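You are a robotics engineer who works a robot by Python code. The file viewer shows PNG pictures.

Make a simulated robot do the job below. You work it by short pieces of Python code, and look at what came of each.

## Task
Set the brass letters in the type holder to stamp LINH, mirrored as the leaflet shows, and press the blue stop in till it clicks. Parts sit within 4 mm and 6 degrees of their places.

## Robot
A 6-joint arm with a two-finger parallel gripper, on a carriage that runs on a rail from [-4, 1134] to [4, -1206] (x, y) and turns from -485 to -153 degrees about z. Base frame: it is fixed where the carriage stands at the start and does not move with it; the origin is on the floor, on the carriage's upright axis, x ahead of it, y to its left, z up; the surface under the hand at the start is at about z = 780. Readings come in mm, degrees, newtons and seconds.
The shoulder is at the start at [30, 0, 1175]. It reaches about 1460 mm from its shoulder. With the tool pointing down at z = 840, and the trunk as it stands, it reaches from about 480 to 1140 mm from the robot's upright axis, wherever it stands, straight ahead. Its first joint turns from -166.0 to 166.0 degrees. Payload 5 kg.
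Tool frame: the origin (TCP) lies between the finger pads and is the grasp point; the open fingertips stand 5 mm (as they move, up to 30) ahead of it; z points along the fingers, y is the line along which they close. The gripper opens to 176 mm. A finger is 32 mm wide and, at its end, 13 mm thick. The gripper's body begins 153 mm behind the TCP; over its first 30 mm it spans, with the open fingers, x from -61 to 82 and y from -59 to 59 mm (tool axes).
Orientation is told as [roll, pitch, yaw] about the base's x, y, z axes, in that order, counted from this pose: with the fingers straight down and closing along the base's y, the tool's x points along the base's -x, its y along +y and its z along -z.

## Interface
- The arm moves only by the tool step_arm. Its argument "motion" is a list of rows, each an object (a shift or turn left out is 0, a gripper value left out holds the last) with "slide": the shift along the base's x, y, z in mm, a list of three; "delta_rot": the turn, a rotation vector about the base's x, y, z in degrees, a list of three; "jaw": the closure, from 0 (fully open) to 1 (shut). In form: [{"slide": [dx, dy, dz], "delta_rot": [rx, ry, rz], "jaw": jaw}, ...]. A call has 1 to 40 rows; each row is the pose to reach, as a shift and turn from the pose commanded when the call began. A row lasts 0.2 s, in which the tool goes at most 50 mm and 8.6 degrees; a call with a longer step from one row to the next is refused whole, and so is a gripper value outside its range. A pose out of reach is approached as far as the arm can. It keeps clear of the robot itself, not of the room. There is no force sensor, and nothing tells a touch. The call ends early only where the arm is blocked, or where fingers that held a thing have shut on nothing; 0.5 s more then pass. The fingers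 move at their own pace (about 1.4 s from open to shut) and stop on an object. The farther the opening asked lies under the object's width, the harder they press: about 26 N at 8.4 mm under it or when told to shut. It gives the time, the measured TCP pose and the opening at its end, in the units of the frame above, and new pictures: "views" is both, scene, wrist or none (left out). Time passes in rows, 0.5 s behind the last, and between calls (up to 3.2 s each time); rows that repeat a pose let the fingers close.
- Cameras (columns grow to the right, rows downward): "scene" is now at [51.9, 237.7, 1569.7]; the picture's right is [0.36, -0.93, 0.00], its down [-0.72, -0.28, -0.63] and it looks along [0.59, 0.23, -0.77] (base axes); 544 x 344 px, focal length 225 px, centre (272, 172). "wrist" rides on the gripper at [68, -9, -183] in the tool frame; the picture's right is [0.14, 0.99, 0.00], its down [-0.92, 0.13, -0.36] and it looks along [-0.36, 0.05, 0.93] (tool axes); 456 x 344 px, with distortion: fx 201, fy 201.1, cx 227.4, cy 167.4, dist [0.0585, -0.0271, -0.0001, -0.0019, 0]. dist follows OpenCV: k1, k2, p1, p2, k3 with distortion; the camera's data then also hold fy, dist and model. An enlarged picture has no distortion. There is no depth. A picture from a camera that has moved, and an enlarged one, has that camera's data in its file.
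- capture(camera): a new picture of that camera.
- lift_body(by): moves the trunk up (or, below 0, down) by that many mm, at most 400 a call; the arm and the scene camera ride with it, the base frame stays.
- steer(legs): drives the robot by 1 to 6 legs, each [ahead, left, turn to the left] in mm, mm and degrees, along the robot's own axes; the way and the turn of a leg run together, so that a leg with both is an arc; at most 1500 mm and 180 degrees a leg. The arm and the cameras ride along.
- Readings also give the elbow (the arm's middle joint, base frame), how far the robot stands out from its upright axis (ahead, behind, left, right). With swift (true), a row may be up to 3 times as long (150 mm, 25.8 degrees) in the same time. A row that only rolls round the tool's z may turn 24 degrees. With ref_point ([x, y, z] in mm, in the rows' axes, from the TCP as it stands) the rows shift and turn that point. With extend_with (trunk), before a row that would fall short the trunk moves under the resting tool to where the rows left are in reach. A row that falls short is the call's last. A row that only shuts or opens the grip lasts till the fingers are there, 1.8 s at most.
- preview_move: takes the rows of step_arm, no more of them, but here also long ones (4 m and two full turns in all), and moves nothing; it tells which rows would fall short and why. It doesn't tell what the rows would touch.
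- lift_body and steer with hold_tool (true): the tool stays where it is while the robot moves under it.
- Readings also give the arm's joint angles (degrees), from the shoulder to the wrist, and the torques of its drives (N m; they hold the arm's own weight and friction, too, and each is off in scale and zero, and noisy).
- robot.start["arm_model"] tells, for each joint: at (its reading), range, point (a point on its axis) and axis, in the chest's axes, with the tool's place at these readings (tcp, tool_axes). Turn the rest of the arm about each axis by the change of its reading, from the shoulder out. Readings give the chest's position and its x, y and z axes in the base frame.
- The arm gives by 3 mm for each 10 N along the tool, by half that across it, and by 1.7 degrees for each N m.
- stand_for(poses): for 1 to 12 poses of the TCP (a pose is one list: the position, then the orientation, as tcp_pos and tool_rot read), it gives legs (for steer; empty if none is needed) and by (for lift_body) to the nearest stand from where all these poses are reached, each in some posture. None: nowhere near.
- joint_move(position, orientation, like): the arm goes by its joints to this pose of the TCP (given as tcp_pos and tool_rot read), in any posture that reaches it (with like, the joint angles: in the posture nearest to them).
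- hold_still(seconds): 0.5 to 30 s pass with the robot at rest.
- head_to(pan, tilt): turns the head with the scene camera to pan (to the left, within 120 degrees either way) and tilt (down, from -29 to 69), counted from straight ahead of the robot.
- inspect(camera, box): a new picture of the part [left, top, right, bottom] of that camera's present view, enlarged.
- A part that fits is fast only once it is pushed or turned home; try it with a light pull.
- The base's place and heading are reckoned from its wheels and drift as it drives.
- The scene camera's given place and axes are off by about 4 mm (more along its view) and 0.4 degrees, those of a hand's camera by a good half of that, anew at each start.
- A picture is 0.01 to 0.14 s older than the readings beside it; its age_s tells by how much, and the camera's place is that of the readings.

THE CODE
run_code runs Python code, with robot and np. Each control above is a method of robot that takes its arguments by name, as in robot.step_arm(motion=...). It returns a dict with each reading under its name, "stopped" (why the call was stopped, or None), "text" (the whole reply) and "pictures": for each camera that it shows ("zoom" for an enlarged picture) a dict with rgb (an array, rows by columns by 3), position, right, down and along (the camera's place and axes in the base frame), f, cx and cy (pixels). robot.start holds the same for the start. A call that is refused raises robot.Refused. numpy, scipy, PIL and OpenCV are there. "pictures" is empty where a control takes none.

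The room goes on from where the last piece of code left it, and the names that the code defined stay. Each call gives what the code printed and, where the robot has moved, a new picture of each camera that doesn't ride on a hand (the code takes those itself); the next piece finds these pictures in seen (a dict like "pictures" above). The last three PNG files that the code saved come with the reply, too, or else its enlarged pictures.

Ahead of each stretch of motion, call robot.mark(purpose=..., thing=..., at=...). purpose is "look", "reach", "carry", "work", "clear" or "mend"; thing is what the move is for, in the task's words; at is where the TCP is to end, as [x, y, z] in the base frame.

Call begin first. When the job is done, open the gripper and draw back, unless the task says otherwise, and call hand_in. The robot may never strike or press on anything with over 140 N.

Request:
begin()

```text
The code runs in /workdir/runs/start0.
t: 0.0
tcp_pos: [717.2, 497.1, 1122.8]
tool_rot: [0.1, 0.0, 0.1]
gripper_width: 176.1
joint angles: [-35.9, 36.9, 0.0, 85.2, 0.0, 57.9, 35.9]
joint torques: [-2.62, -69.13, 0.89, -18.92, 0.35, -0.24, -0.77]
elbow: [377.1, 250.8, 1669.3]
trunk travel left (down, up): [-142.0, 208.0]
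robot x, y, heading: [0.2, -1.5, 0.2]
stands out: [787.0, 247.0, 1365.0, 1436.0]
chest position: [0.6, 0.5, 1175.0]
chest axes: [[1.0, 0.0, 0.0], [0.0, 1.0, 0.0], [0.0, 0.0, 1.0]]
head pan, tilt: [21.1, 50.8]
at 0 s; pictures: scene
```

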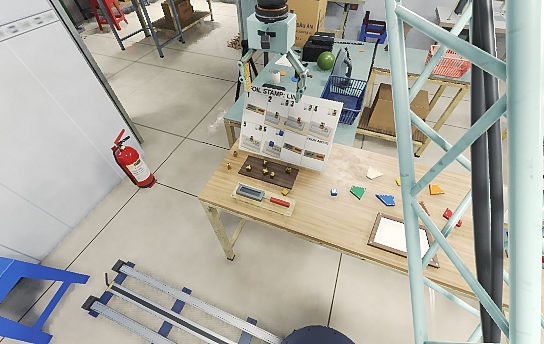

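```python
print(robot.start.keys())
print(robot.start['arm_model'])
from PIL import Image
def save(p,name):
    Image.fromarray(p['rgb']).save(name)
r=robot.inspect(camera='scene',box=[230,80,350,175]); save(r['pictures']['zoom'],'a.png'); print(r['text'])
r=robot.inspect(camera='scene',box=[215,140,315,225]); save(r['pictures']['zoom'],'b.png'); print(r['text'])
r=robot.capture(camera='wrist'); save(r['pictures']['wrist'],'c.png'); print(r['text']); print({k:v for k,v in r['pictures']['wrist'].items() if k!='rgb'})
```

```text
dict_keys(['stopped', 'text', 't', 'tcp_pos', 'tool_rot', 'gripper_width', 'joint angles', 'joint torques', 'elbow', 'trunk travel left (down, up)', 'robot x, y, heading', 'stands out', 'chest position', 'chest axes', 'head pan, tilt', 'pictures', 'arm_model'])
{'at': [-35.91, 36.86, 0.0, 85.19, 0.0, 57.94, 35.91], 'range': [[-164.0, 164.0], [-84.0, 118.0], [0.0, 0.0], [2.0, 147.0], [-164.0, 164.0], [-115.0, 115.0], [-172.0, 172.0]], 'point': [[30.0, 0.0, -178.0], [30.0, 0.0, 0.0], [124.7, 68.6, 155.9], [374.8, 249.7, 492.7], [497.5, 338.5, 451.0], [717.1, 497.5, 281.2], [717.1, 497.5, 211.2]], 'axis': [[0.0, 0.0, -1.0], [-0.5865, 0.81, 0.0], [0.0, 0.0, 0.0], [-0.5865, 0.81, 0.0], [0.6865, 0.497, -0.5308], [-0.5865, 0.81, 0.0], [0.0001, 0.0, -1.0]], 'slides': [False, False, False, False, False, False, False], 'tcp': [717.1, 497.5, -51.8], 'tool_axes': [[-1.0, 0.0, -0.0001], [0.0, 1.0, 0.0], [0.0001, 0.0, -1.0]]}
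3.62 times; it has an f, cx and cy of its own
4.05 times; it has an f, cx and cy of its own
taken
{'position': array([ 650.4,  487.8, 1304.2]), 'right': array([-1.389e-01,  9.903e-01, -2.000e-04]), 'down': array([0.9231, 0.1295, 0.3623]), 'along': array([ 0.3588,  0.0502, -0.9321]), 'f': 201.0, 'cx': 227.4, 'cy': 167.4, 'fy': 201.1, 'dist': array([ 0.0585, -0.0271, -0.0001, -0.0019,  0.    ]), 'model': 'radial', 'age_s': 0.019}
at 0 s; pictures: a.png, b.png, c.png
```

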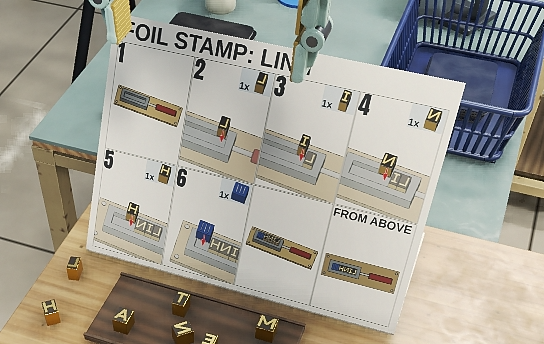

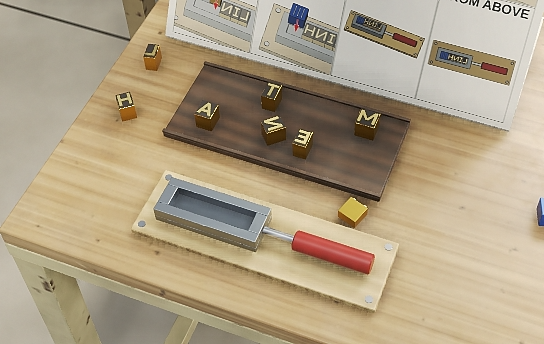

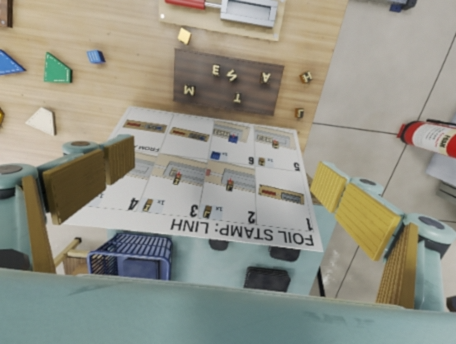

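```python
def zoom(cam,box,name=None,scale=2):
    r=robot.inspect(camera=cam,box=box); p=r['pictures']['zoom']
    if name:
        im=Image.fromarray(p['rgb']); im=im.resize((im.width*scale,im.height*scale),Image.LANCZOS); im.save(name)
    return p
z1=zoom('scene',[240,92,296,128],'a.png')
z2=zoom('scene',[282,100,338,140],'b.png')
z3=zoom('scene',[238,120,294,160],'c.png')
```

```text
at 0 s; pictures: a.png, b.png, c.png
```

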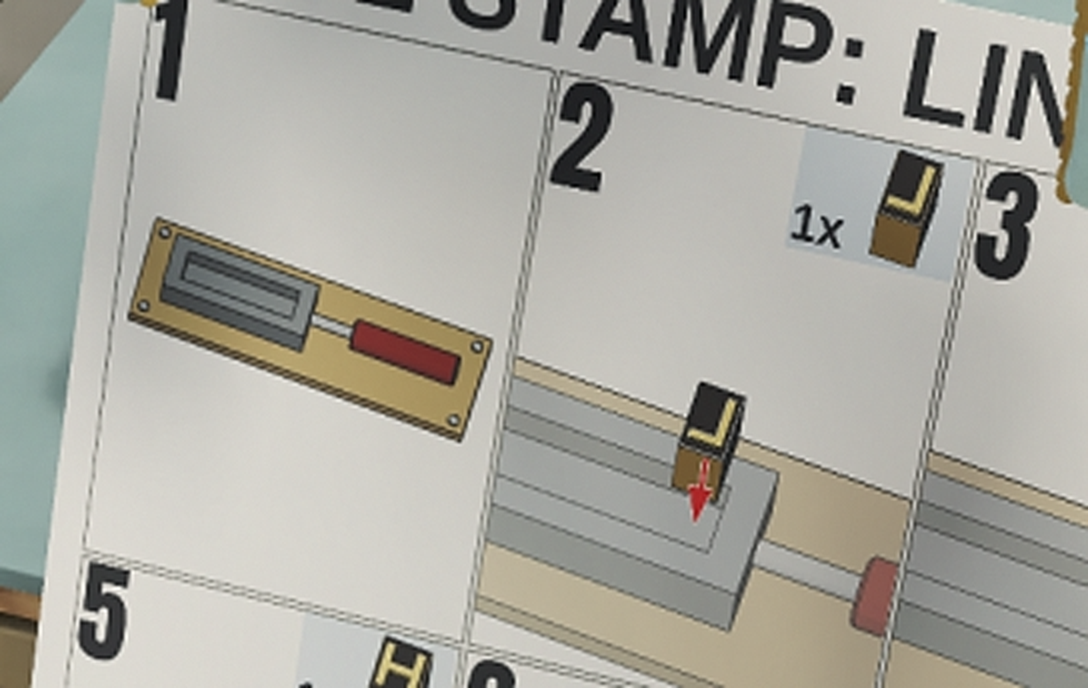

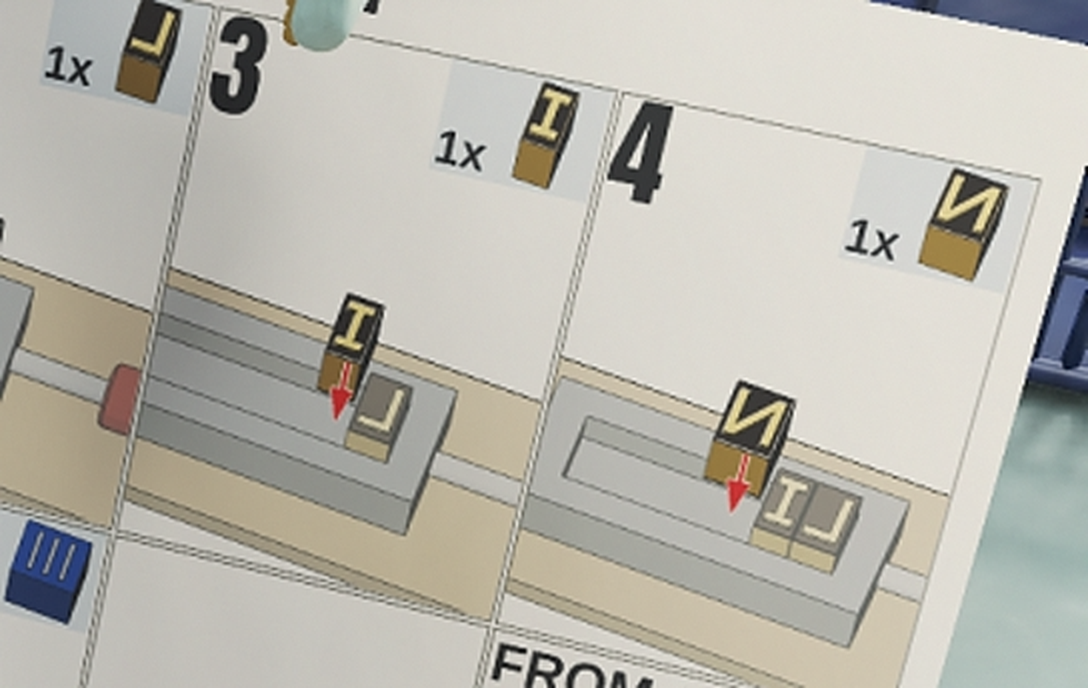

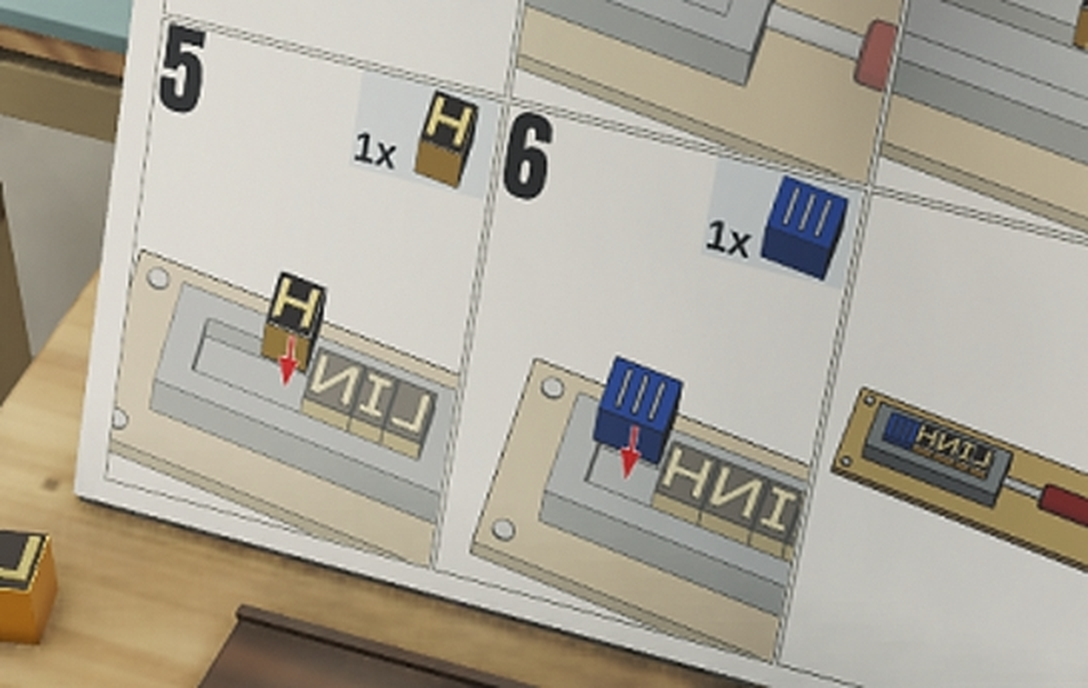

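```python
z4=zoom('scene',[278,134,334,172],'a.png')
z5=zoom('scene',[222,144,278,180],'b.png')
z6=zoom('scene',[228,176,300,220],'c.png')
```

```text
at 0 s; pictures: a.png, b.png, c.png
```

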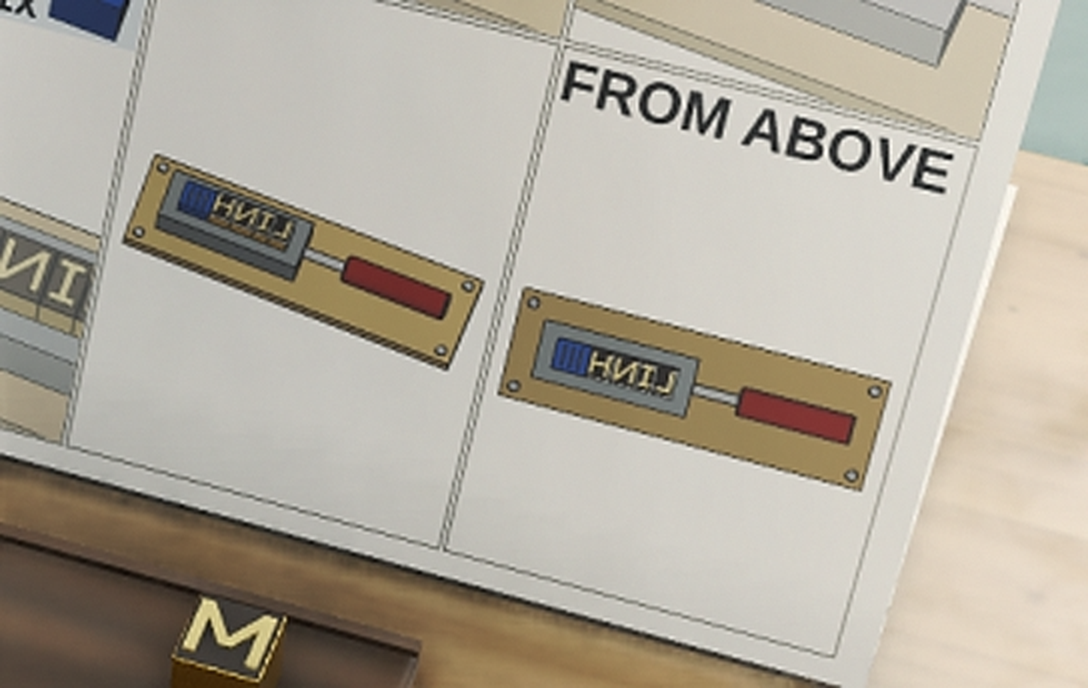

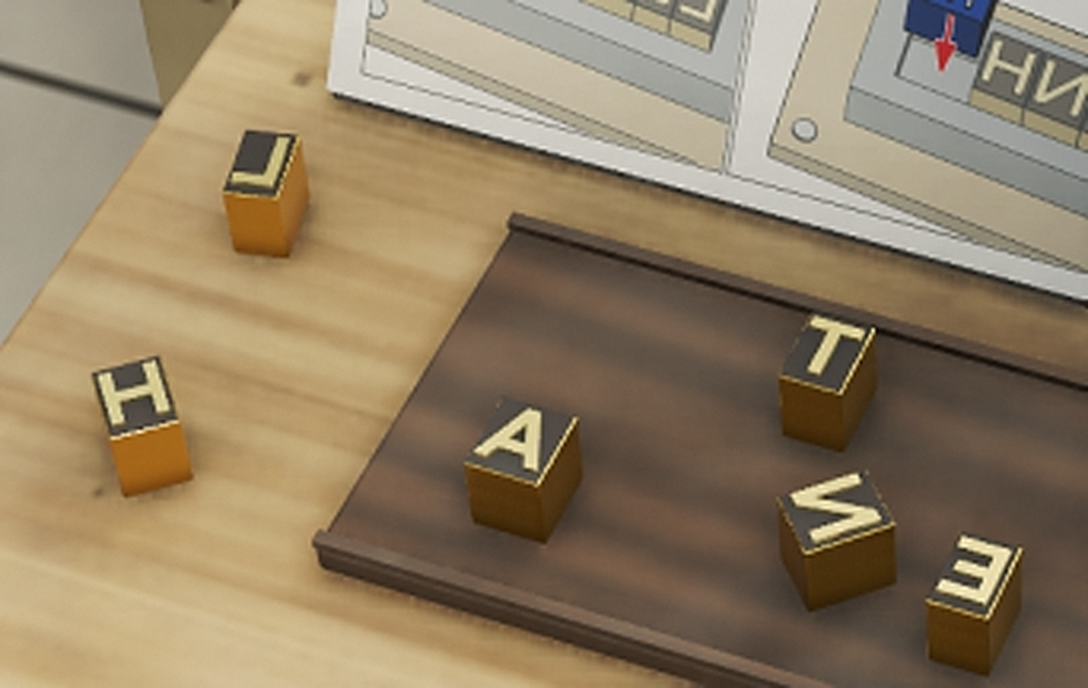

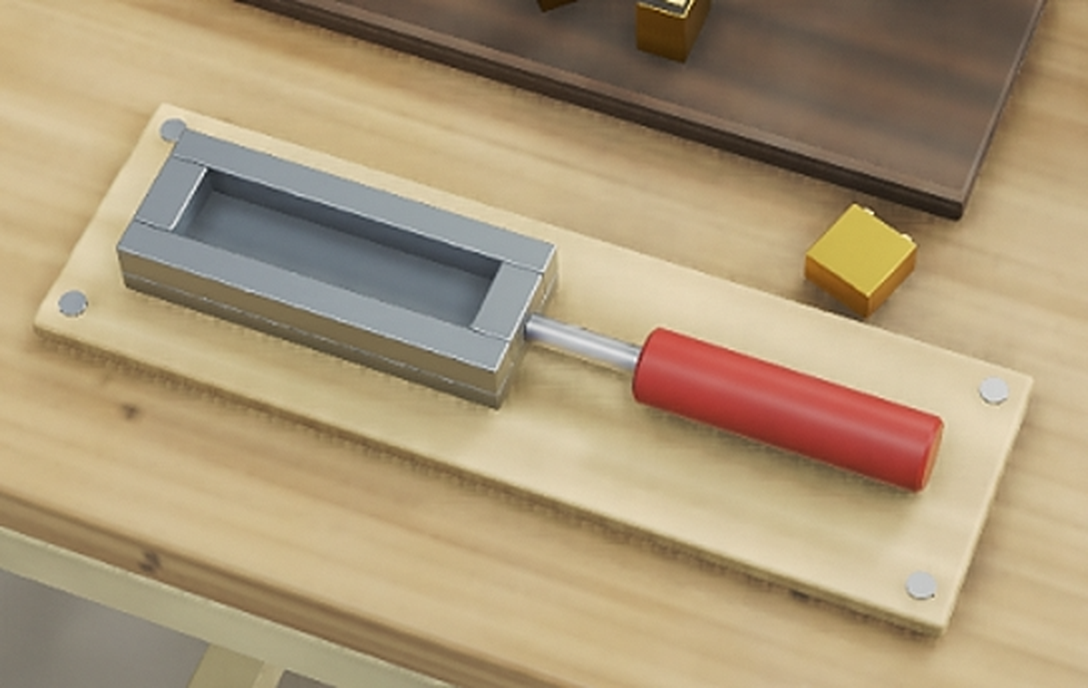

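```python
w1=zoom('wrist',[150,0,300,113],'a.png')
w2=zoom('wrist',[146,8,222,65],'b.png')
z7=zoom('scene',[310,176,358,206],'c.png')
for p in (w1,w2,z7,z6,z5): print({k:v for k,v in p.items() if k!='rgb'},p['rgb'].shape)
```

```text
{'position': array([ 650.4,  487.8, 1304.2]), 'right': array([-1.389e-01,  9.903e-01, -2.000e-04]), 'down': array([0.9231, 0.1295, 0.3623]), 'along': array([ 0.3588,  0.0502, -0.9321]), 'f': 618.0, 'cx': 234.5, 'cy': 506.2, 'age_s': 0.019} (347, 456, 3)
{'position': array([ 650.4,  487.8, 1304.2]), 'right': array([-1.389e-01,  9.903e-01, -2.000e-04]), 'down': array([0.9231, 0.1295, 0.3623]), 'along': array([ 0.3588,  0.0502, -0.9321]), 'f': 1229.2, 'cx': 486.5, 'cy': 954.6, 'age_s': 0.019} (347, 456, 3)
{'position': array([  51.9,  237.7, 1569.7]), 'right': array([ 0.36 , -0.933,  0.   ]), 'down': array([-0.7227, -0.2788, -0.6324]), 'along': array([ 0.59  ,  0.2277, -0.7746]), 'f': 2548.9, 'cx': -430.7, 'cy': -43.3, 'age_s': 0.048} (344, 544, 3)
{'position': array([  51.9,  237.7, 1569.7]), 'right': array([ 0.36 , -0.933,  0.   ]), 'down': array([-0.7227, -0.2788, -0.6324]), 'along': array([ 0.59  ,  0.2277, -0.7746]), 'f': 1699.3, 'cx': 332.4, 'cy': -24.4, 'age_s': 0.048} (344, 544, 3)
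{'position': array([  51.9,  237.7, 1569.7]), 'right': array([ 0.36 , -0.933,  0.   ]), 'down': array([-0.7227, -0.2788, -0.6324]), 'along': array([ 0.59  ,  0.2277, -0.7746]), 'f': 2149.1, 'cx': 482.2, 'cy': 267.6, 'age_s': 0.048} (344, 544, 3)
at 0 s; pictures: a.png, b.png, c.png
```

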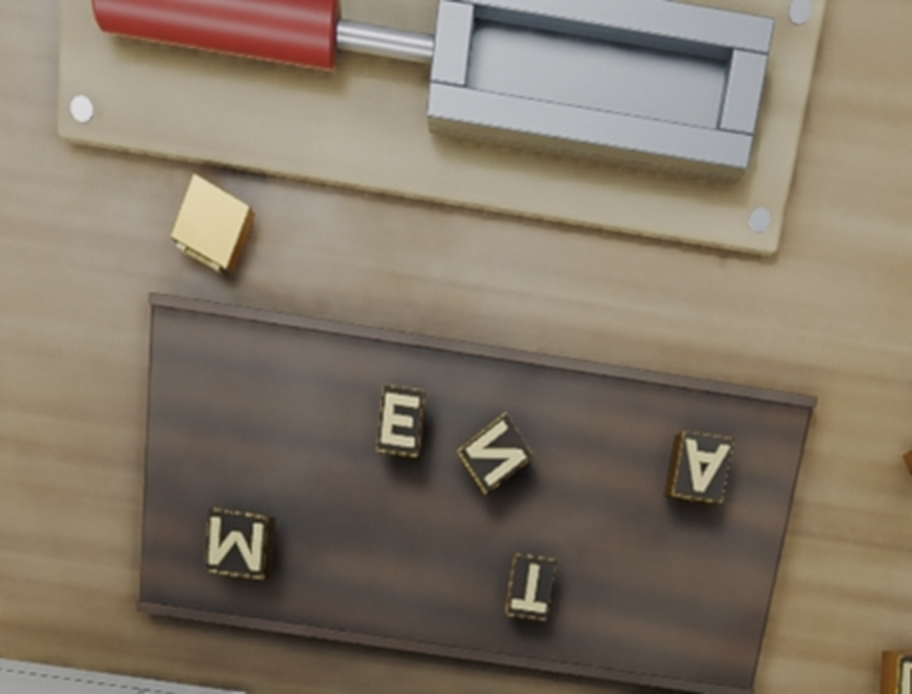

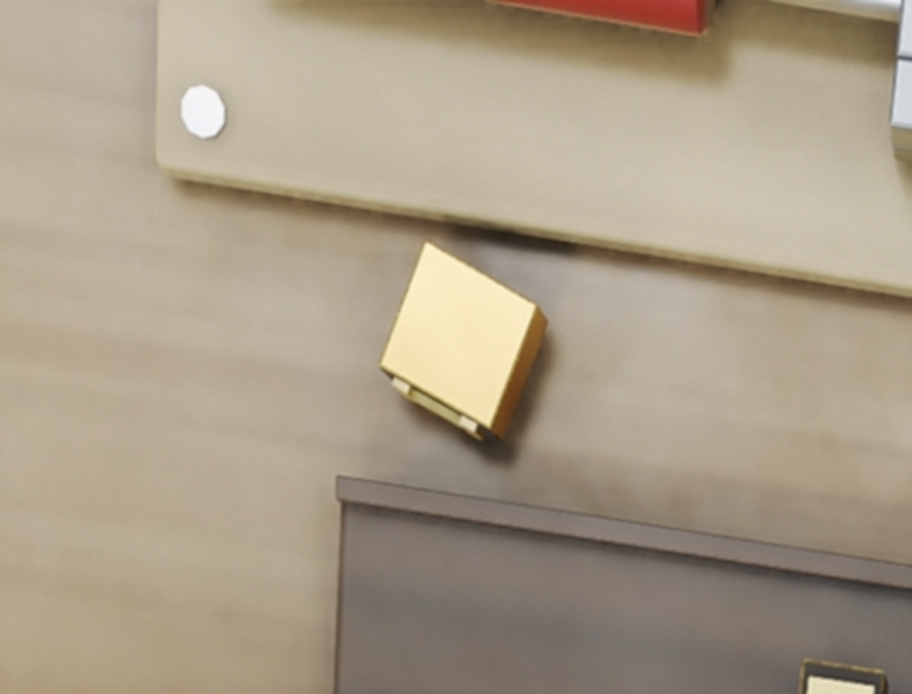

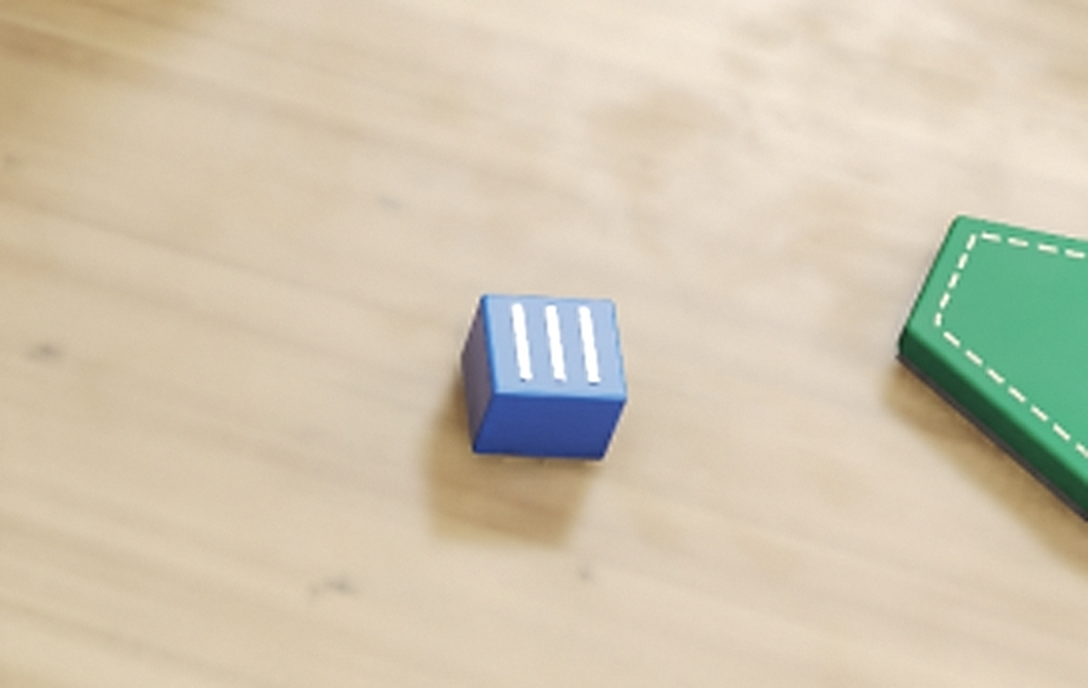

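```python
w3=zoom('wrist',[260,65,336,122],'a.png')
w4=zoom('wrist',[195,52,271,109],'b.png')
w5=zoom('wrist',[60,30,136,87],'c.png')
```

```text
at 0 s; pictures: a.png, b.png, c.png
```

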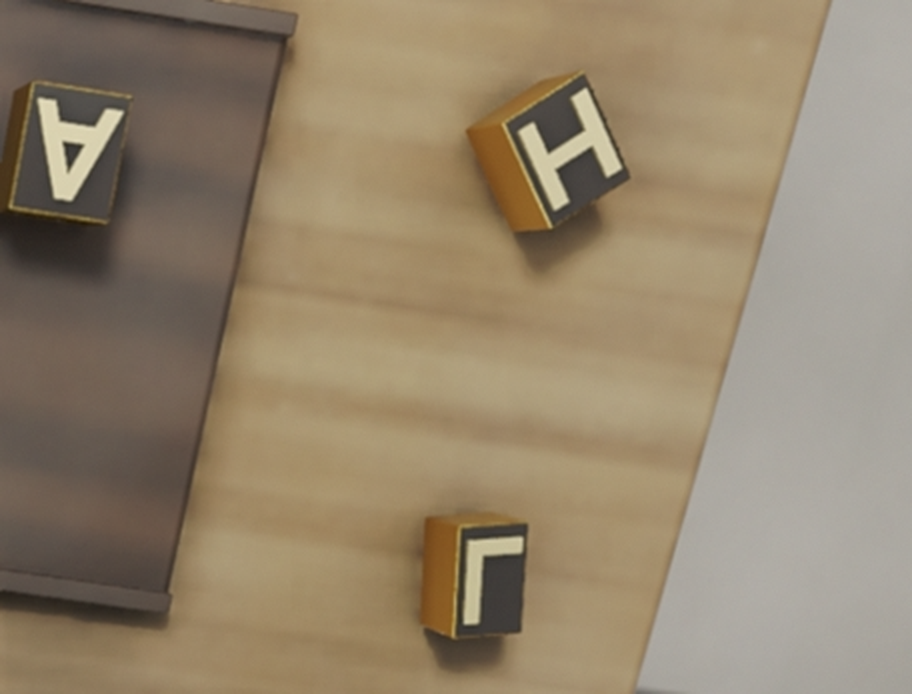

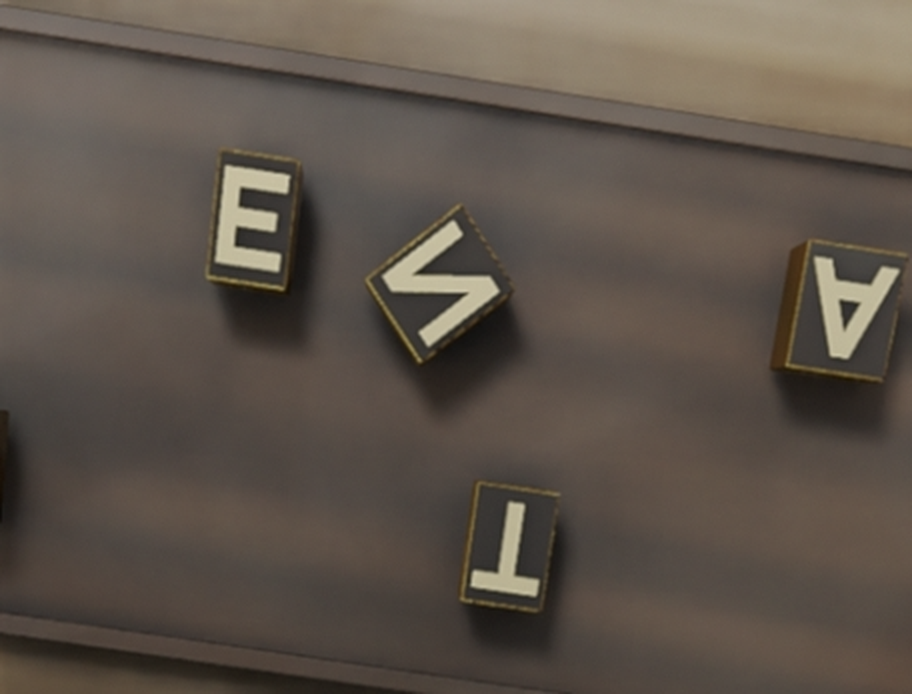

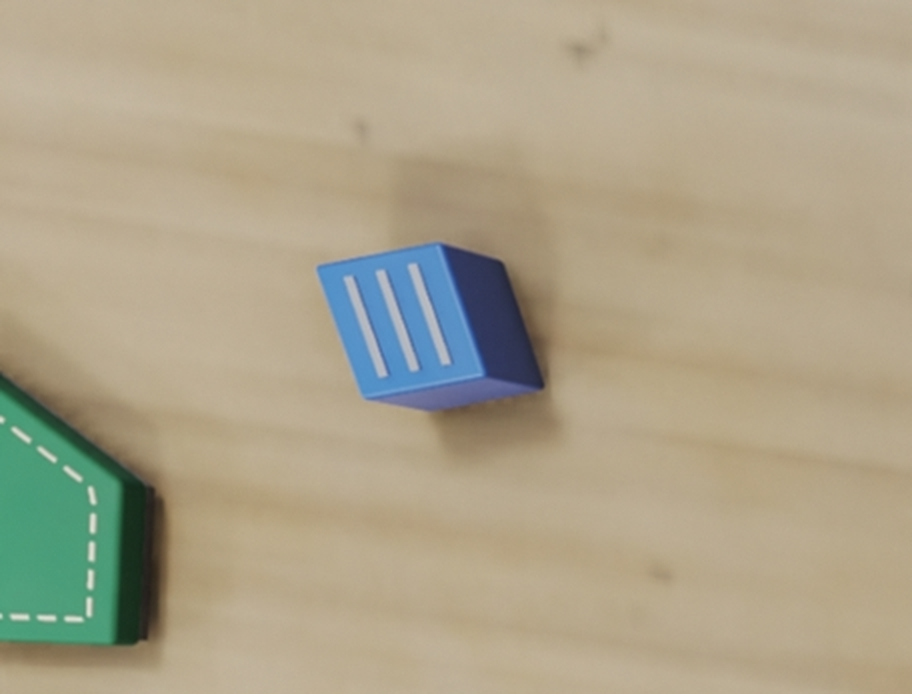

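```python
np.set_printoptions(precision=2,suppress=True)
def ray(p,u,v,s=2):
    u/=s; v/=s
    d=np.array(p['along'])+np.array(p['right'])*(u-p['cx'])/p['f']+np.array(p['down'])*(v-p['cy'])/p.get('fy',p['f'])
    return np.array(p['position'],float), d/np.linalg.norm(d)
def onz(p,u,v,z,s=2):
    o,d=ray(p,u,v,s); return o+d*(z-o[2])/d[2]
def tri(*obs):
    A=np.zeros((3,3));b=np.zeros(3);rs=[]
    for p,u,v in obs:
        o,d=ray(p,u,v); M=np.eye(3)-np.outer(d,d); A+=M; b+=M@o; rs.append((o,M))
    x=np.linalg.solve(A,b)
    return x,[round(float(np.linalg.norm(M@(x-o))),2) for o,M in rs]
def proj(p,X,s=2):
    d=np.array(X,float)-p['position']; z=d@p['along']
    return np.stack([(d@p['right'])/z*p['f']+p['cx'],(d@p['down'])/z*p.get('fy',p['f'])+p['cy']],-1)*s
pts={
'L1':((z5,243,130),(w3,522,632)),'L2':((z5,302,135),(w3,455,638)),'L3':((z5,279,195),(w3,460,526)),'L4':((z5,222,191),(w3,528,522)),
'H1':((z5,92,372),(w3,631,178)),'H2':((z5,160,356),(w3,553,228)),'H3':((z5,179,420),(w3,503,124)),'H4':((z5,109,438),(w3,584,71)),
'Hb':((z5,192,479),(w3,467,131)),
'N1':((z5,777,499),(w4,514,290)),'N2':((z5,866,471),(w4,421,364)),'N3':((z5,895,523),(w4,366,280)),'N4':((z5,805,553),(w4,461,204)),
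'S1':((z7,482,294),(w5,485,376)),'S2':((z7,613,299),(w5,364,399)),'S3':((z7,627,399),(w5,317,267)),'S4':((z7,493,394),(w5,440,243)),
'Sb':((z7,473,453),(w5,503,261)),
'I1':((z6,854,204),(w2,492,431)),'I2':((z6,917,246),(w2,380,367)),'I3':((z6,868,297),(w2,427,241)),'I4':((z6,805,255),(w2,538,306)),
'in_far_left':((z6,208,168),(w1,720,127)),'in_far_right':((z6,503,261),(w1,466,87)),'in_near_right':((z6,472,328),(w1,474,6)),'in_near_left':((z6,171,230),(w1,733,49)),
'out_far_left':((z6,188,129),(w1,748,167)),'out_far_right':((z6,556,245),(w1,428,115)),'out_near_left':((z6,117,248),(w1,773,17)),
'screwFL':((z6,173,130),(w1,759,220)),'screwFR':((z6,993,390),(w1,81,108)),'screwNL':((z6,73,303),(w1,799,11)),
}
P={}
for k,o in pts.items():
    x,e=tri(*o); P[k]=x; print(k,x,e)
for n in 'LHNSI':
    c=[P[n+str(i)] for i in (1,2,3,4)]
    print(n,np.mean(c,0),[ (round(float(np.linalg.norm(c[i]-c[(i+1)%4])),1), round(float(np.degrees(np.arctan2(*(c[i]-c[(i+1)%4])[[1,0]]))),1)) for i in range(4)])
```

```text
L1 [689.47 676.3  807.07] [0.6, 0.6]
L2 [692.58 662.33 807.78] [1.41, 1.41]
L3 [671.48 657.63 808.57] [1.16, 1.16]
L4 [668.84 671.57 807.15] [0.7, 0.7]
H1 [606.01 673.98 805.74] [0.9, 0.9]
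H2 [616.49 661.76 805.48] [1.16, 1.16]
H3 [600.35 647.96 805.26] [0.89, 0.89]
H4 [589.55 660.51 805.22] [0.74, 0.74]
Hb [600.4  648.16 783.63] [1.08, 1.08]
N1 [622.35 505.66 812.89] [1.7, 1.7]
N2 [637.38 490.13 812.73] [2.05, 2.05]
N3 [624.7  477.97 813.56] [2.12, 2.12]
N4 [609.62 493.64 813.23] [1.87, 1.87]
S1 [638.47 204.33 801.54] [3.9, 3.9]
S2 [645.51 182.   801.6 ] [4.29, 4.29]
S3 [625.05 175.45 801.01] [4.25, 4.25]
S4 [617.95 197.9  800.96] [3.8, 3.8]
Sb [618.09 197.81 781.38] [4.03, 4.03]
I1 [576.37 386.74 792.98] [2.83, 2.83]
I2 [569.22 366.03 792.91] [2.95, 2.95]
I3 [548.75 373.23 792.69] [2.92, 2.92]
I4 [555.73 393.65 792.7 ] [2.64, 2.64]
in_far_left [513.74 552.05 809.68] [1.6, 1.6]
in_far_right [514.62 465.42 808.91] [2.31, 2.31]
in_near_right [492.31 464.96 808.4 ] [2.3, 2.3]
in_near_left [491.8  552.11 809.39] [1.24, 1.24]
out_far_left [523.7  563.47 809.65] [2.0, 2.0]
out_far_right [524.22 453.92 809.35] [2.3, 2.3]
out_near_left [481.46 563.22 809.11] [1.26, 1.26]
screwFL [533.71 574.57 790.75] [1.25, 1.25]
screwFR [534.26 332.6  790.17] [2.77, 2.77]
screwNL [471.94 574.57 789.59] [1.3, 1.3]
L [680.59 666.96 807.64] [(14.3, 102.6), (21.6, 12.6), (14.3, -79.3), (21.2, -167.1)]
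H [603.1  661.05 805.42] [(16.1, 130.6), (21.2, 40.5), (16.6, -49.3), (21.3, -140.7)]
N [623.51 491.85 813.1 ] [(21.6, 134.1), (17.6, 43.8), (21.8, -46.1), (17.5, -136.7)]
S [631.75 189.92 801.28] [(23.4, 107.5), (21.5, 17.8), (23.5, -72.4), (21.5, -162.6)]
I [562.52 379.91 792.82] [(21.9, 70.9), (21.7, -19.4), (21.6, -108.9), (21.8, 161.5)]
at 0 s; pictures: none, as the robot has not moved
```

```python
g1=zoom('scene',[190,0,360,108],'a.png')
g2=zoom('scene',[220,78,370,178],'b.png')
g3=zoom('wrist',[50,70,350,296],'c.png')
```

```text
at 0 s; pictures: a.png, b.png, c.png
```

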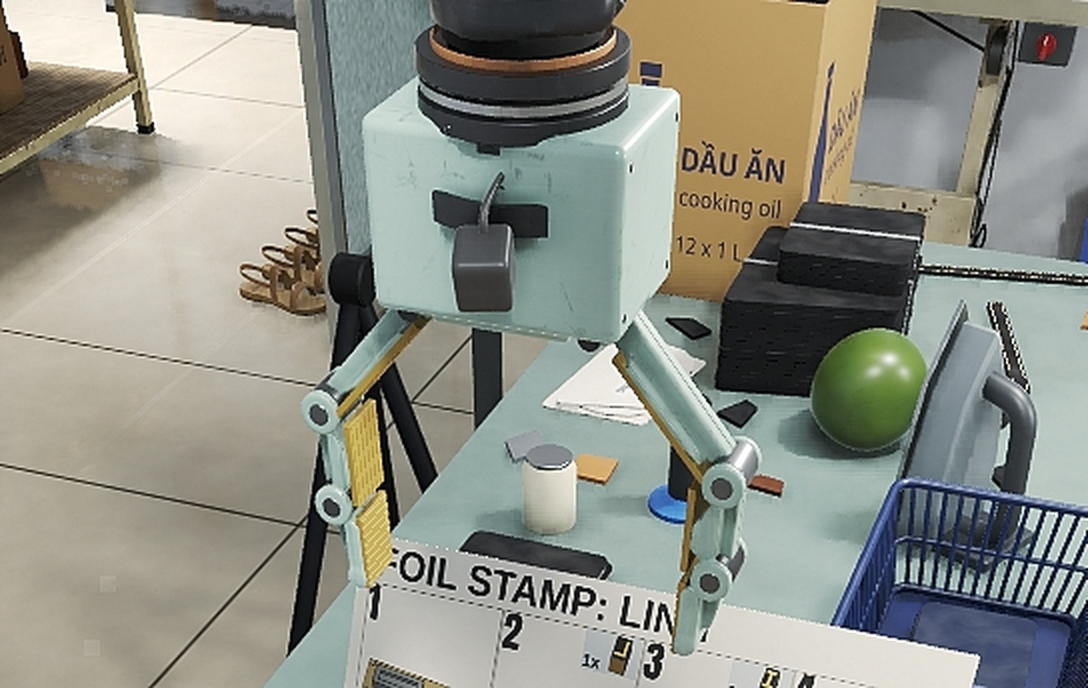

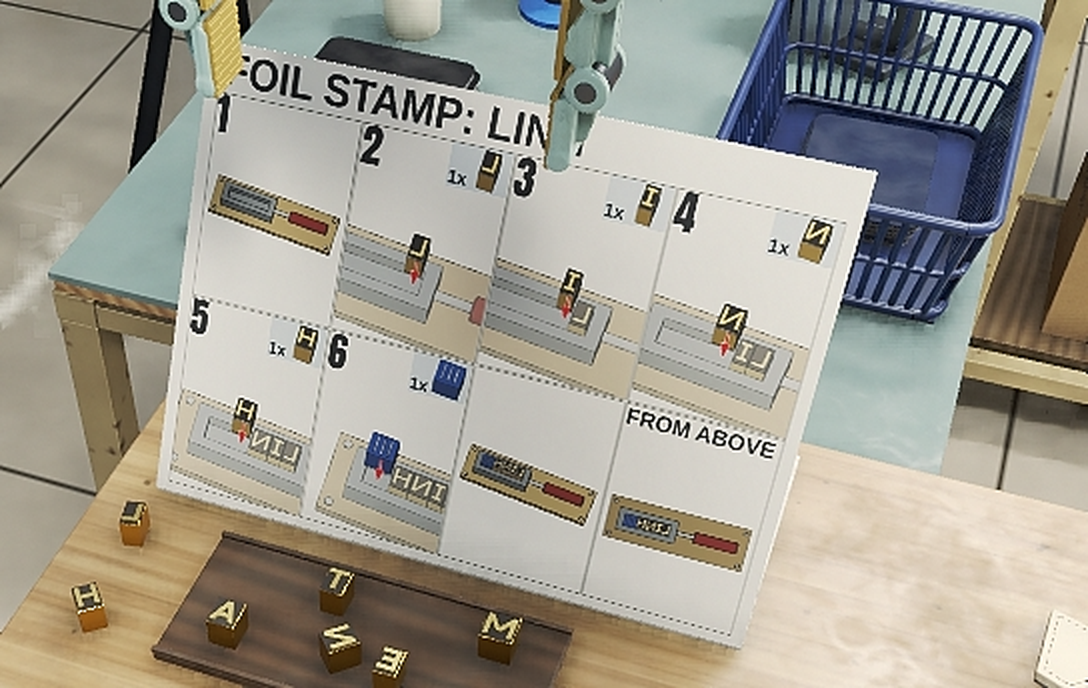

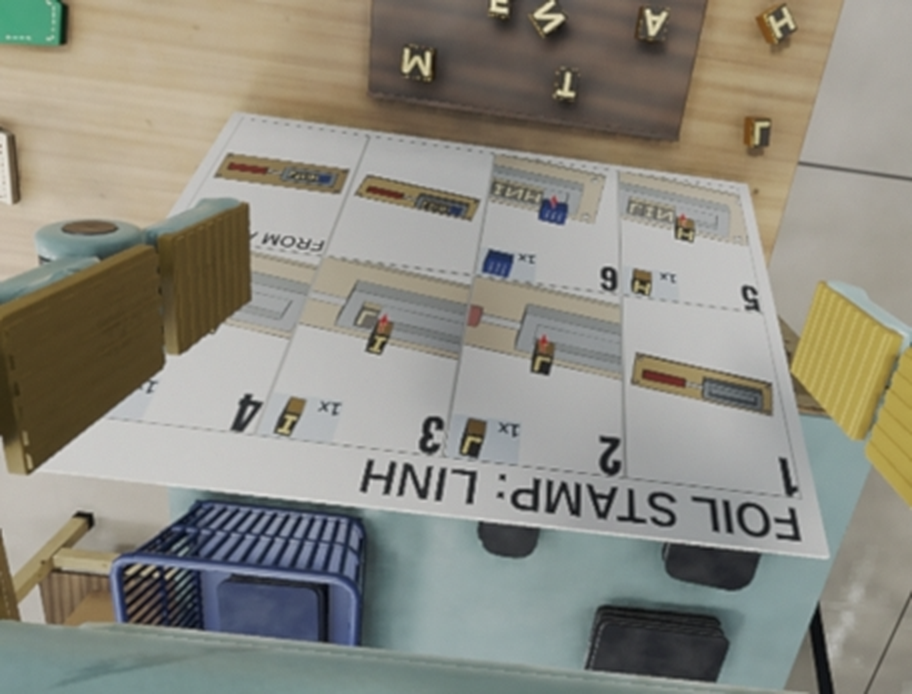

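```python
for k,o in {'BL':((g2,158,487),(g3,749,186)),'BR':((g2,741,647),(g3,236,114)),'TR':((g2,878,171),(g3,33,472)),
 'num3':((g2,524,178),(g3,432,434)),'num4':((g2,686,213),(g3,243,413)),
 'Ltip_near':((g1,369,586),(g3,822,282)),'Lpad_top_near':((g1,358,513),(g3,900,337)),'Lpad_top_far':((g1,383,490),(g3,862,440)),'Rjoint':((g1,709,582),(g3,88,228))}.items():
    print(k,*tri(*o))
print(onz(g3,829,557,1020))
sc=robot.start['pictures']['scene']
for uv in [(198,196),(510,308),(480,173),(335,142)]: print(onz(sc,*uv,782,s=1))
for nm,uv in dict(E=(254,221),T=(510,546),A=(846,310)).items(): print(nm,onz(w4,*uv,812))
print('M',onz(w1,236,543,812))
for uv in [(150,293),(817,397),(139,612)]: print(onz(w1,*uv,793))
for uv in [(58,137),(777,254)]: print(onz(w1,*uv,789))
print(robot.start['text'])
f1=zoom('wrist',[40,125,150,225],'a.png')
f2=zoom('wrist',[300,150,420,265],'b.png')
f3=zoom('scene',[275,48,320,108],'c.png')
```

```text
BL [725.06 673.62 789.11] [2.28, 2.28]
BR [728.   254.45 786.92] [4.1, 4.1]
TR [ 888.49  255.41 1039.02] [6.46, 6.46]
num3 [ 848.14  456.82 1015.71] [2.76, 2.76]
num4 [ 850.93  355.22 1013.63] [2.76, 2.76]
Ltip_near [ 700.55  581.31 1128.42] [0.27, 0.27]
Lpad_top_near [ 699.03  582.03 1171.42] [1.43, 1.43]
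Lpad_top_far [ 727.61  581.47 1170.98] [0.36, 0.36]
Rjoint [ 701.84  390.98 1168.92] [3.43, 3.43]
[ 894.37  693.72 1020.  ]
[420.85 710.03 782.  ]
[ 415.41 -394.25  782.  ]
[ 983.81 -407.15  782.  ]
[950.3  241.73 782.  ]
E [616.89 458.21 812.  ]
T [666.11 513.59 812.  ]
A [616.47 568.88 812.  ]
M [666.24 402.37 812.  ]
[586.6  362.22 793.  ]
[586.11 609.35 793.  ]
[697.58 363.02 793.  ]
[542.56 327.07 789.  ]
[542.3  584.87 789.  ]
t: 0.0
tcp_pos: [717.2, 497.1, 1122.8]
tool_rot: [0.1, 0.0, 0.1]
gripper_width: 176.1
joint angles: [-35.9, 36.9, 0.0, 85.2, 0.0, 57.9, 35.9]
joint torques: [-2.62, -69.13, 0.89, -18.92, 0.35, -0.24, -0.77]
elbow: [377.1, 250.8, 1669.3]
trunk travel left (down, up): [-142.0, 208.0]
robot x, y, heading: [0.2, -1.5, 0.2]
stands out: [787.0, 247.0, 1365.0, 1436.0]
chest position: [0.6, 0.5, 1175.0]
chest axes: [[1.0, 0.0, 0.0], [0.0, 1.0, 0.0], [0.0, 0.0, 1.0]]
head pan, tilt: [21.1, 50.8]
at 0 s; pictures: a.png, b.png, c.png
```

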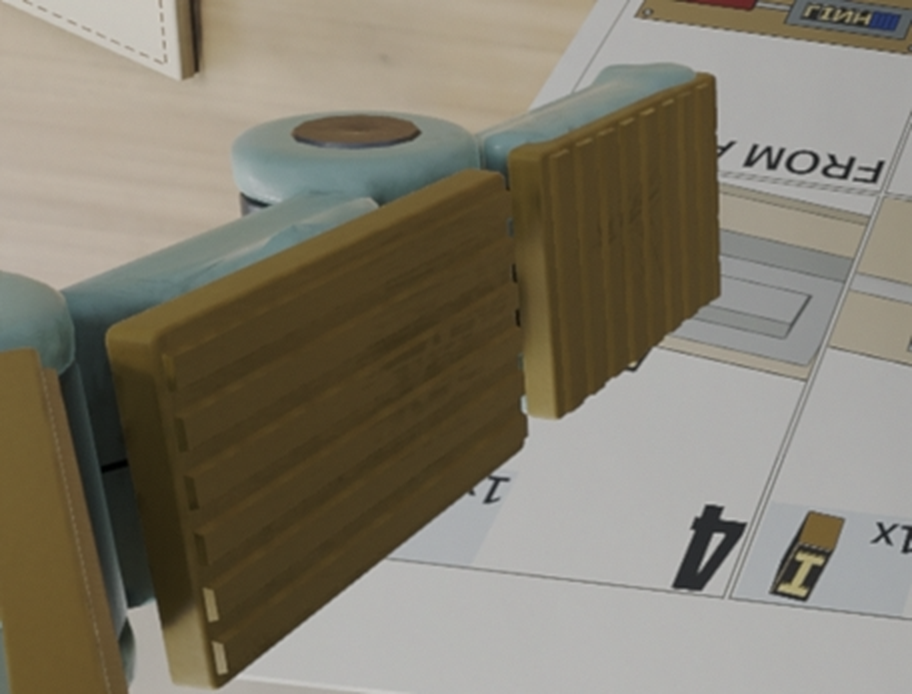

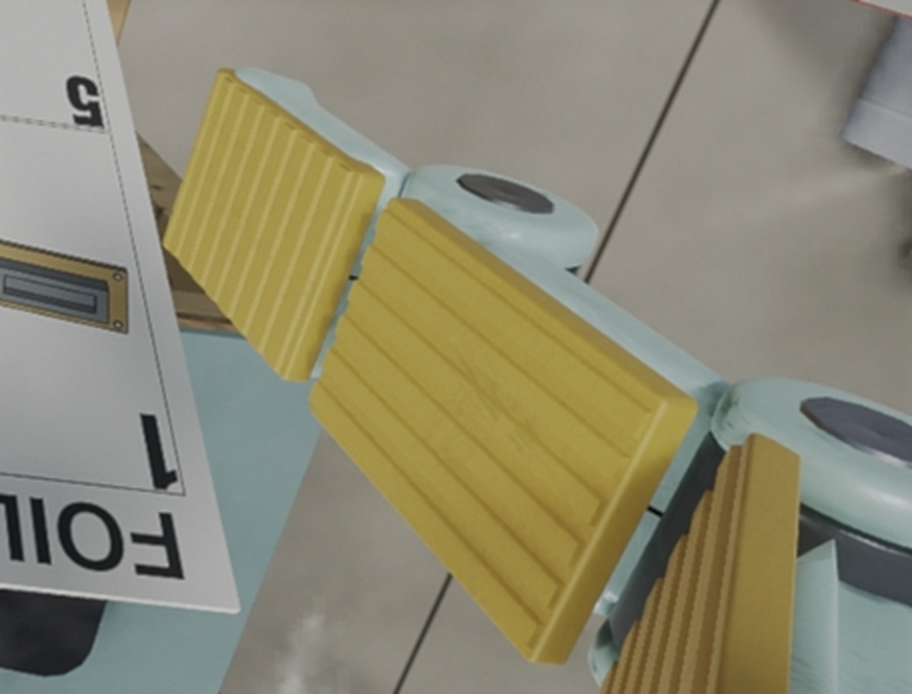

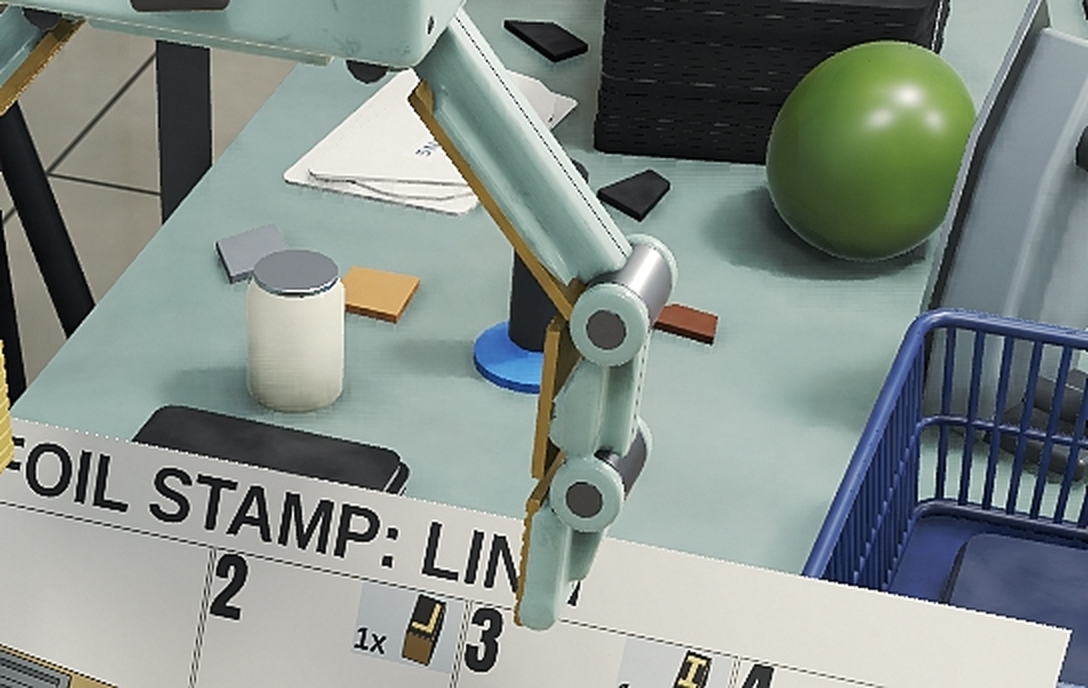

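```python
from scipy.spatial.transform import Rotation as Rot
R0=np.diag([-1.,1,-1])
def Rtool(rpy): return Rot.from_euler('xyz',rpy,degrees=True).as_matrix()@R0
def rpy_of(R): return Rot.from_matrix(R@R0).as_euler('xyz',degrees=True)
st=robot.start
T0=np.array(st['tcp_pos']); Rs=Rtool(st['tool_rot'])
print(st['tcp_pos'],st['tool_rot'])
print('cam in tool',Rs.T@(f1['position']-T0), (Rs.T@np.array([f1['right'],f1['down'],f1['along']]).T).T.round(4).tolist())
def tool_on_y(p,u,v,y,T,R):
    o,d=ray(p,u,v); o=R.T@(o-T); d=R.T@d
    return o+d*(y-o[1])/d[1]
for uv in [(713,76),(720,297),(548,150),(560,416),(505,175),(527,436),(162,335),(222,686)]: print(tool_on_y(f1,*uv,-88,T0,Rs))
print()
for uv in [(219,70),(163,246),(366,172),(288,379),(391,200),(309,405),(668,396),(534,661)]: print(tool_on_y(f2,*uv,88,T0,Rs))
h1=zoom('scene',[231,180,271,205],'a.png')
h2=zoom('wrist',[212,0,288,57],'b.png')
i1=zoom('scene',[273,185,297,200],'c.png')
```

```text
[717.2, 497.1, 1122.8] [0.1, 0.0, 0.1]
cam in tool [  66.82   -8.87 -181.42] [[0.1372, 0.9905, 0.0019], [-0.9233, 0.1285, -0.3621], [-0.3589, 0.0479, 0.9322]]
[ 14.93 -88.     2.19]
[-16.74 -88.     2.47]
[ 15.98 -88.   -38.11]
[-14.58 -88.   -39.54]
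[ 15.61 -88.   -46.13]
[-13.72 -88.   -46.11]
[ 16.45 -88.   -89.09]
[-13.56 -88.   -89.48]

[13.77 88.    4.05]
[-18.03  88.     3.89]
[ 15.41  88.   -39.08]
[-15.62  88.   -39.17]
[ 14.51  88.   -45.4 ]
[-15.69  88.   -45.05]
[ 16.17  88.   -88.93]
[-14.49  88.   -89.13]
at 0 s; pictures: a.png, b.png, c.png
```

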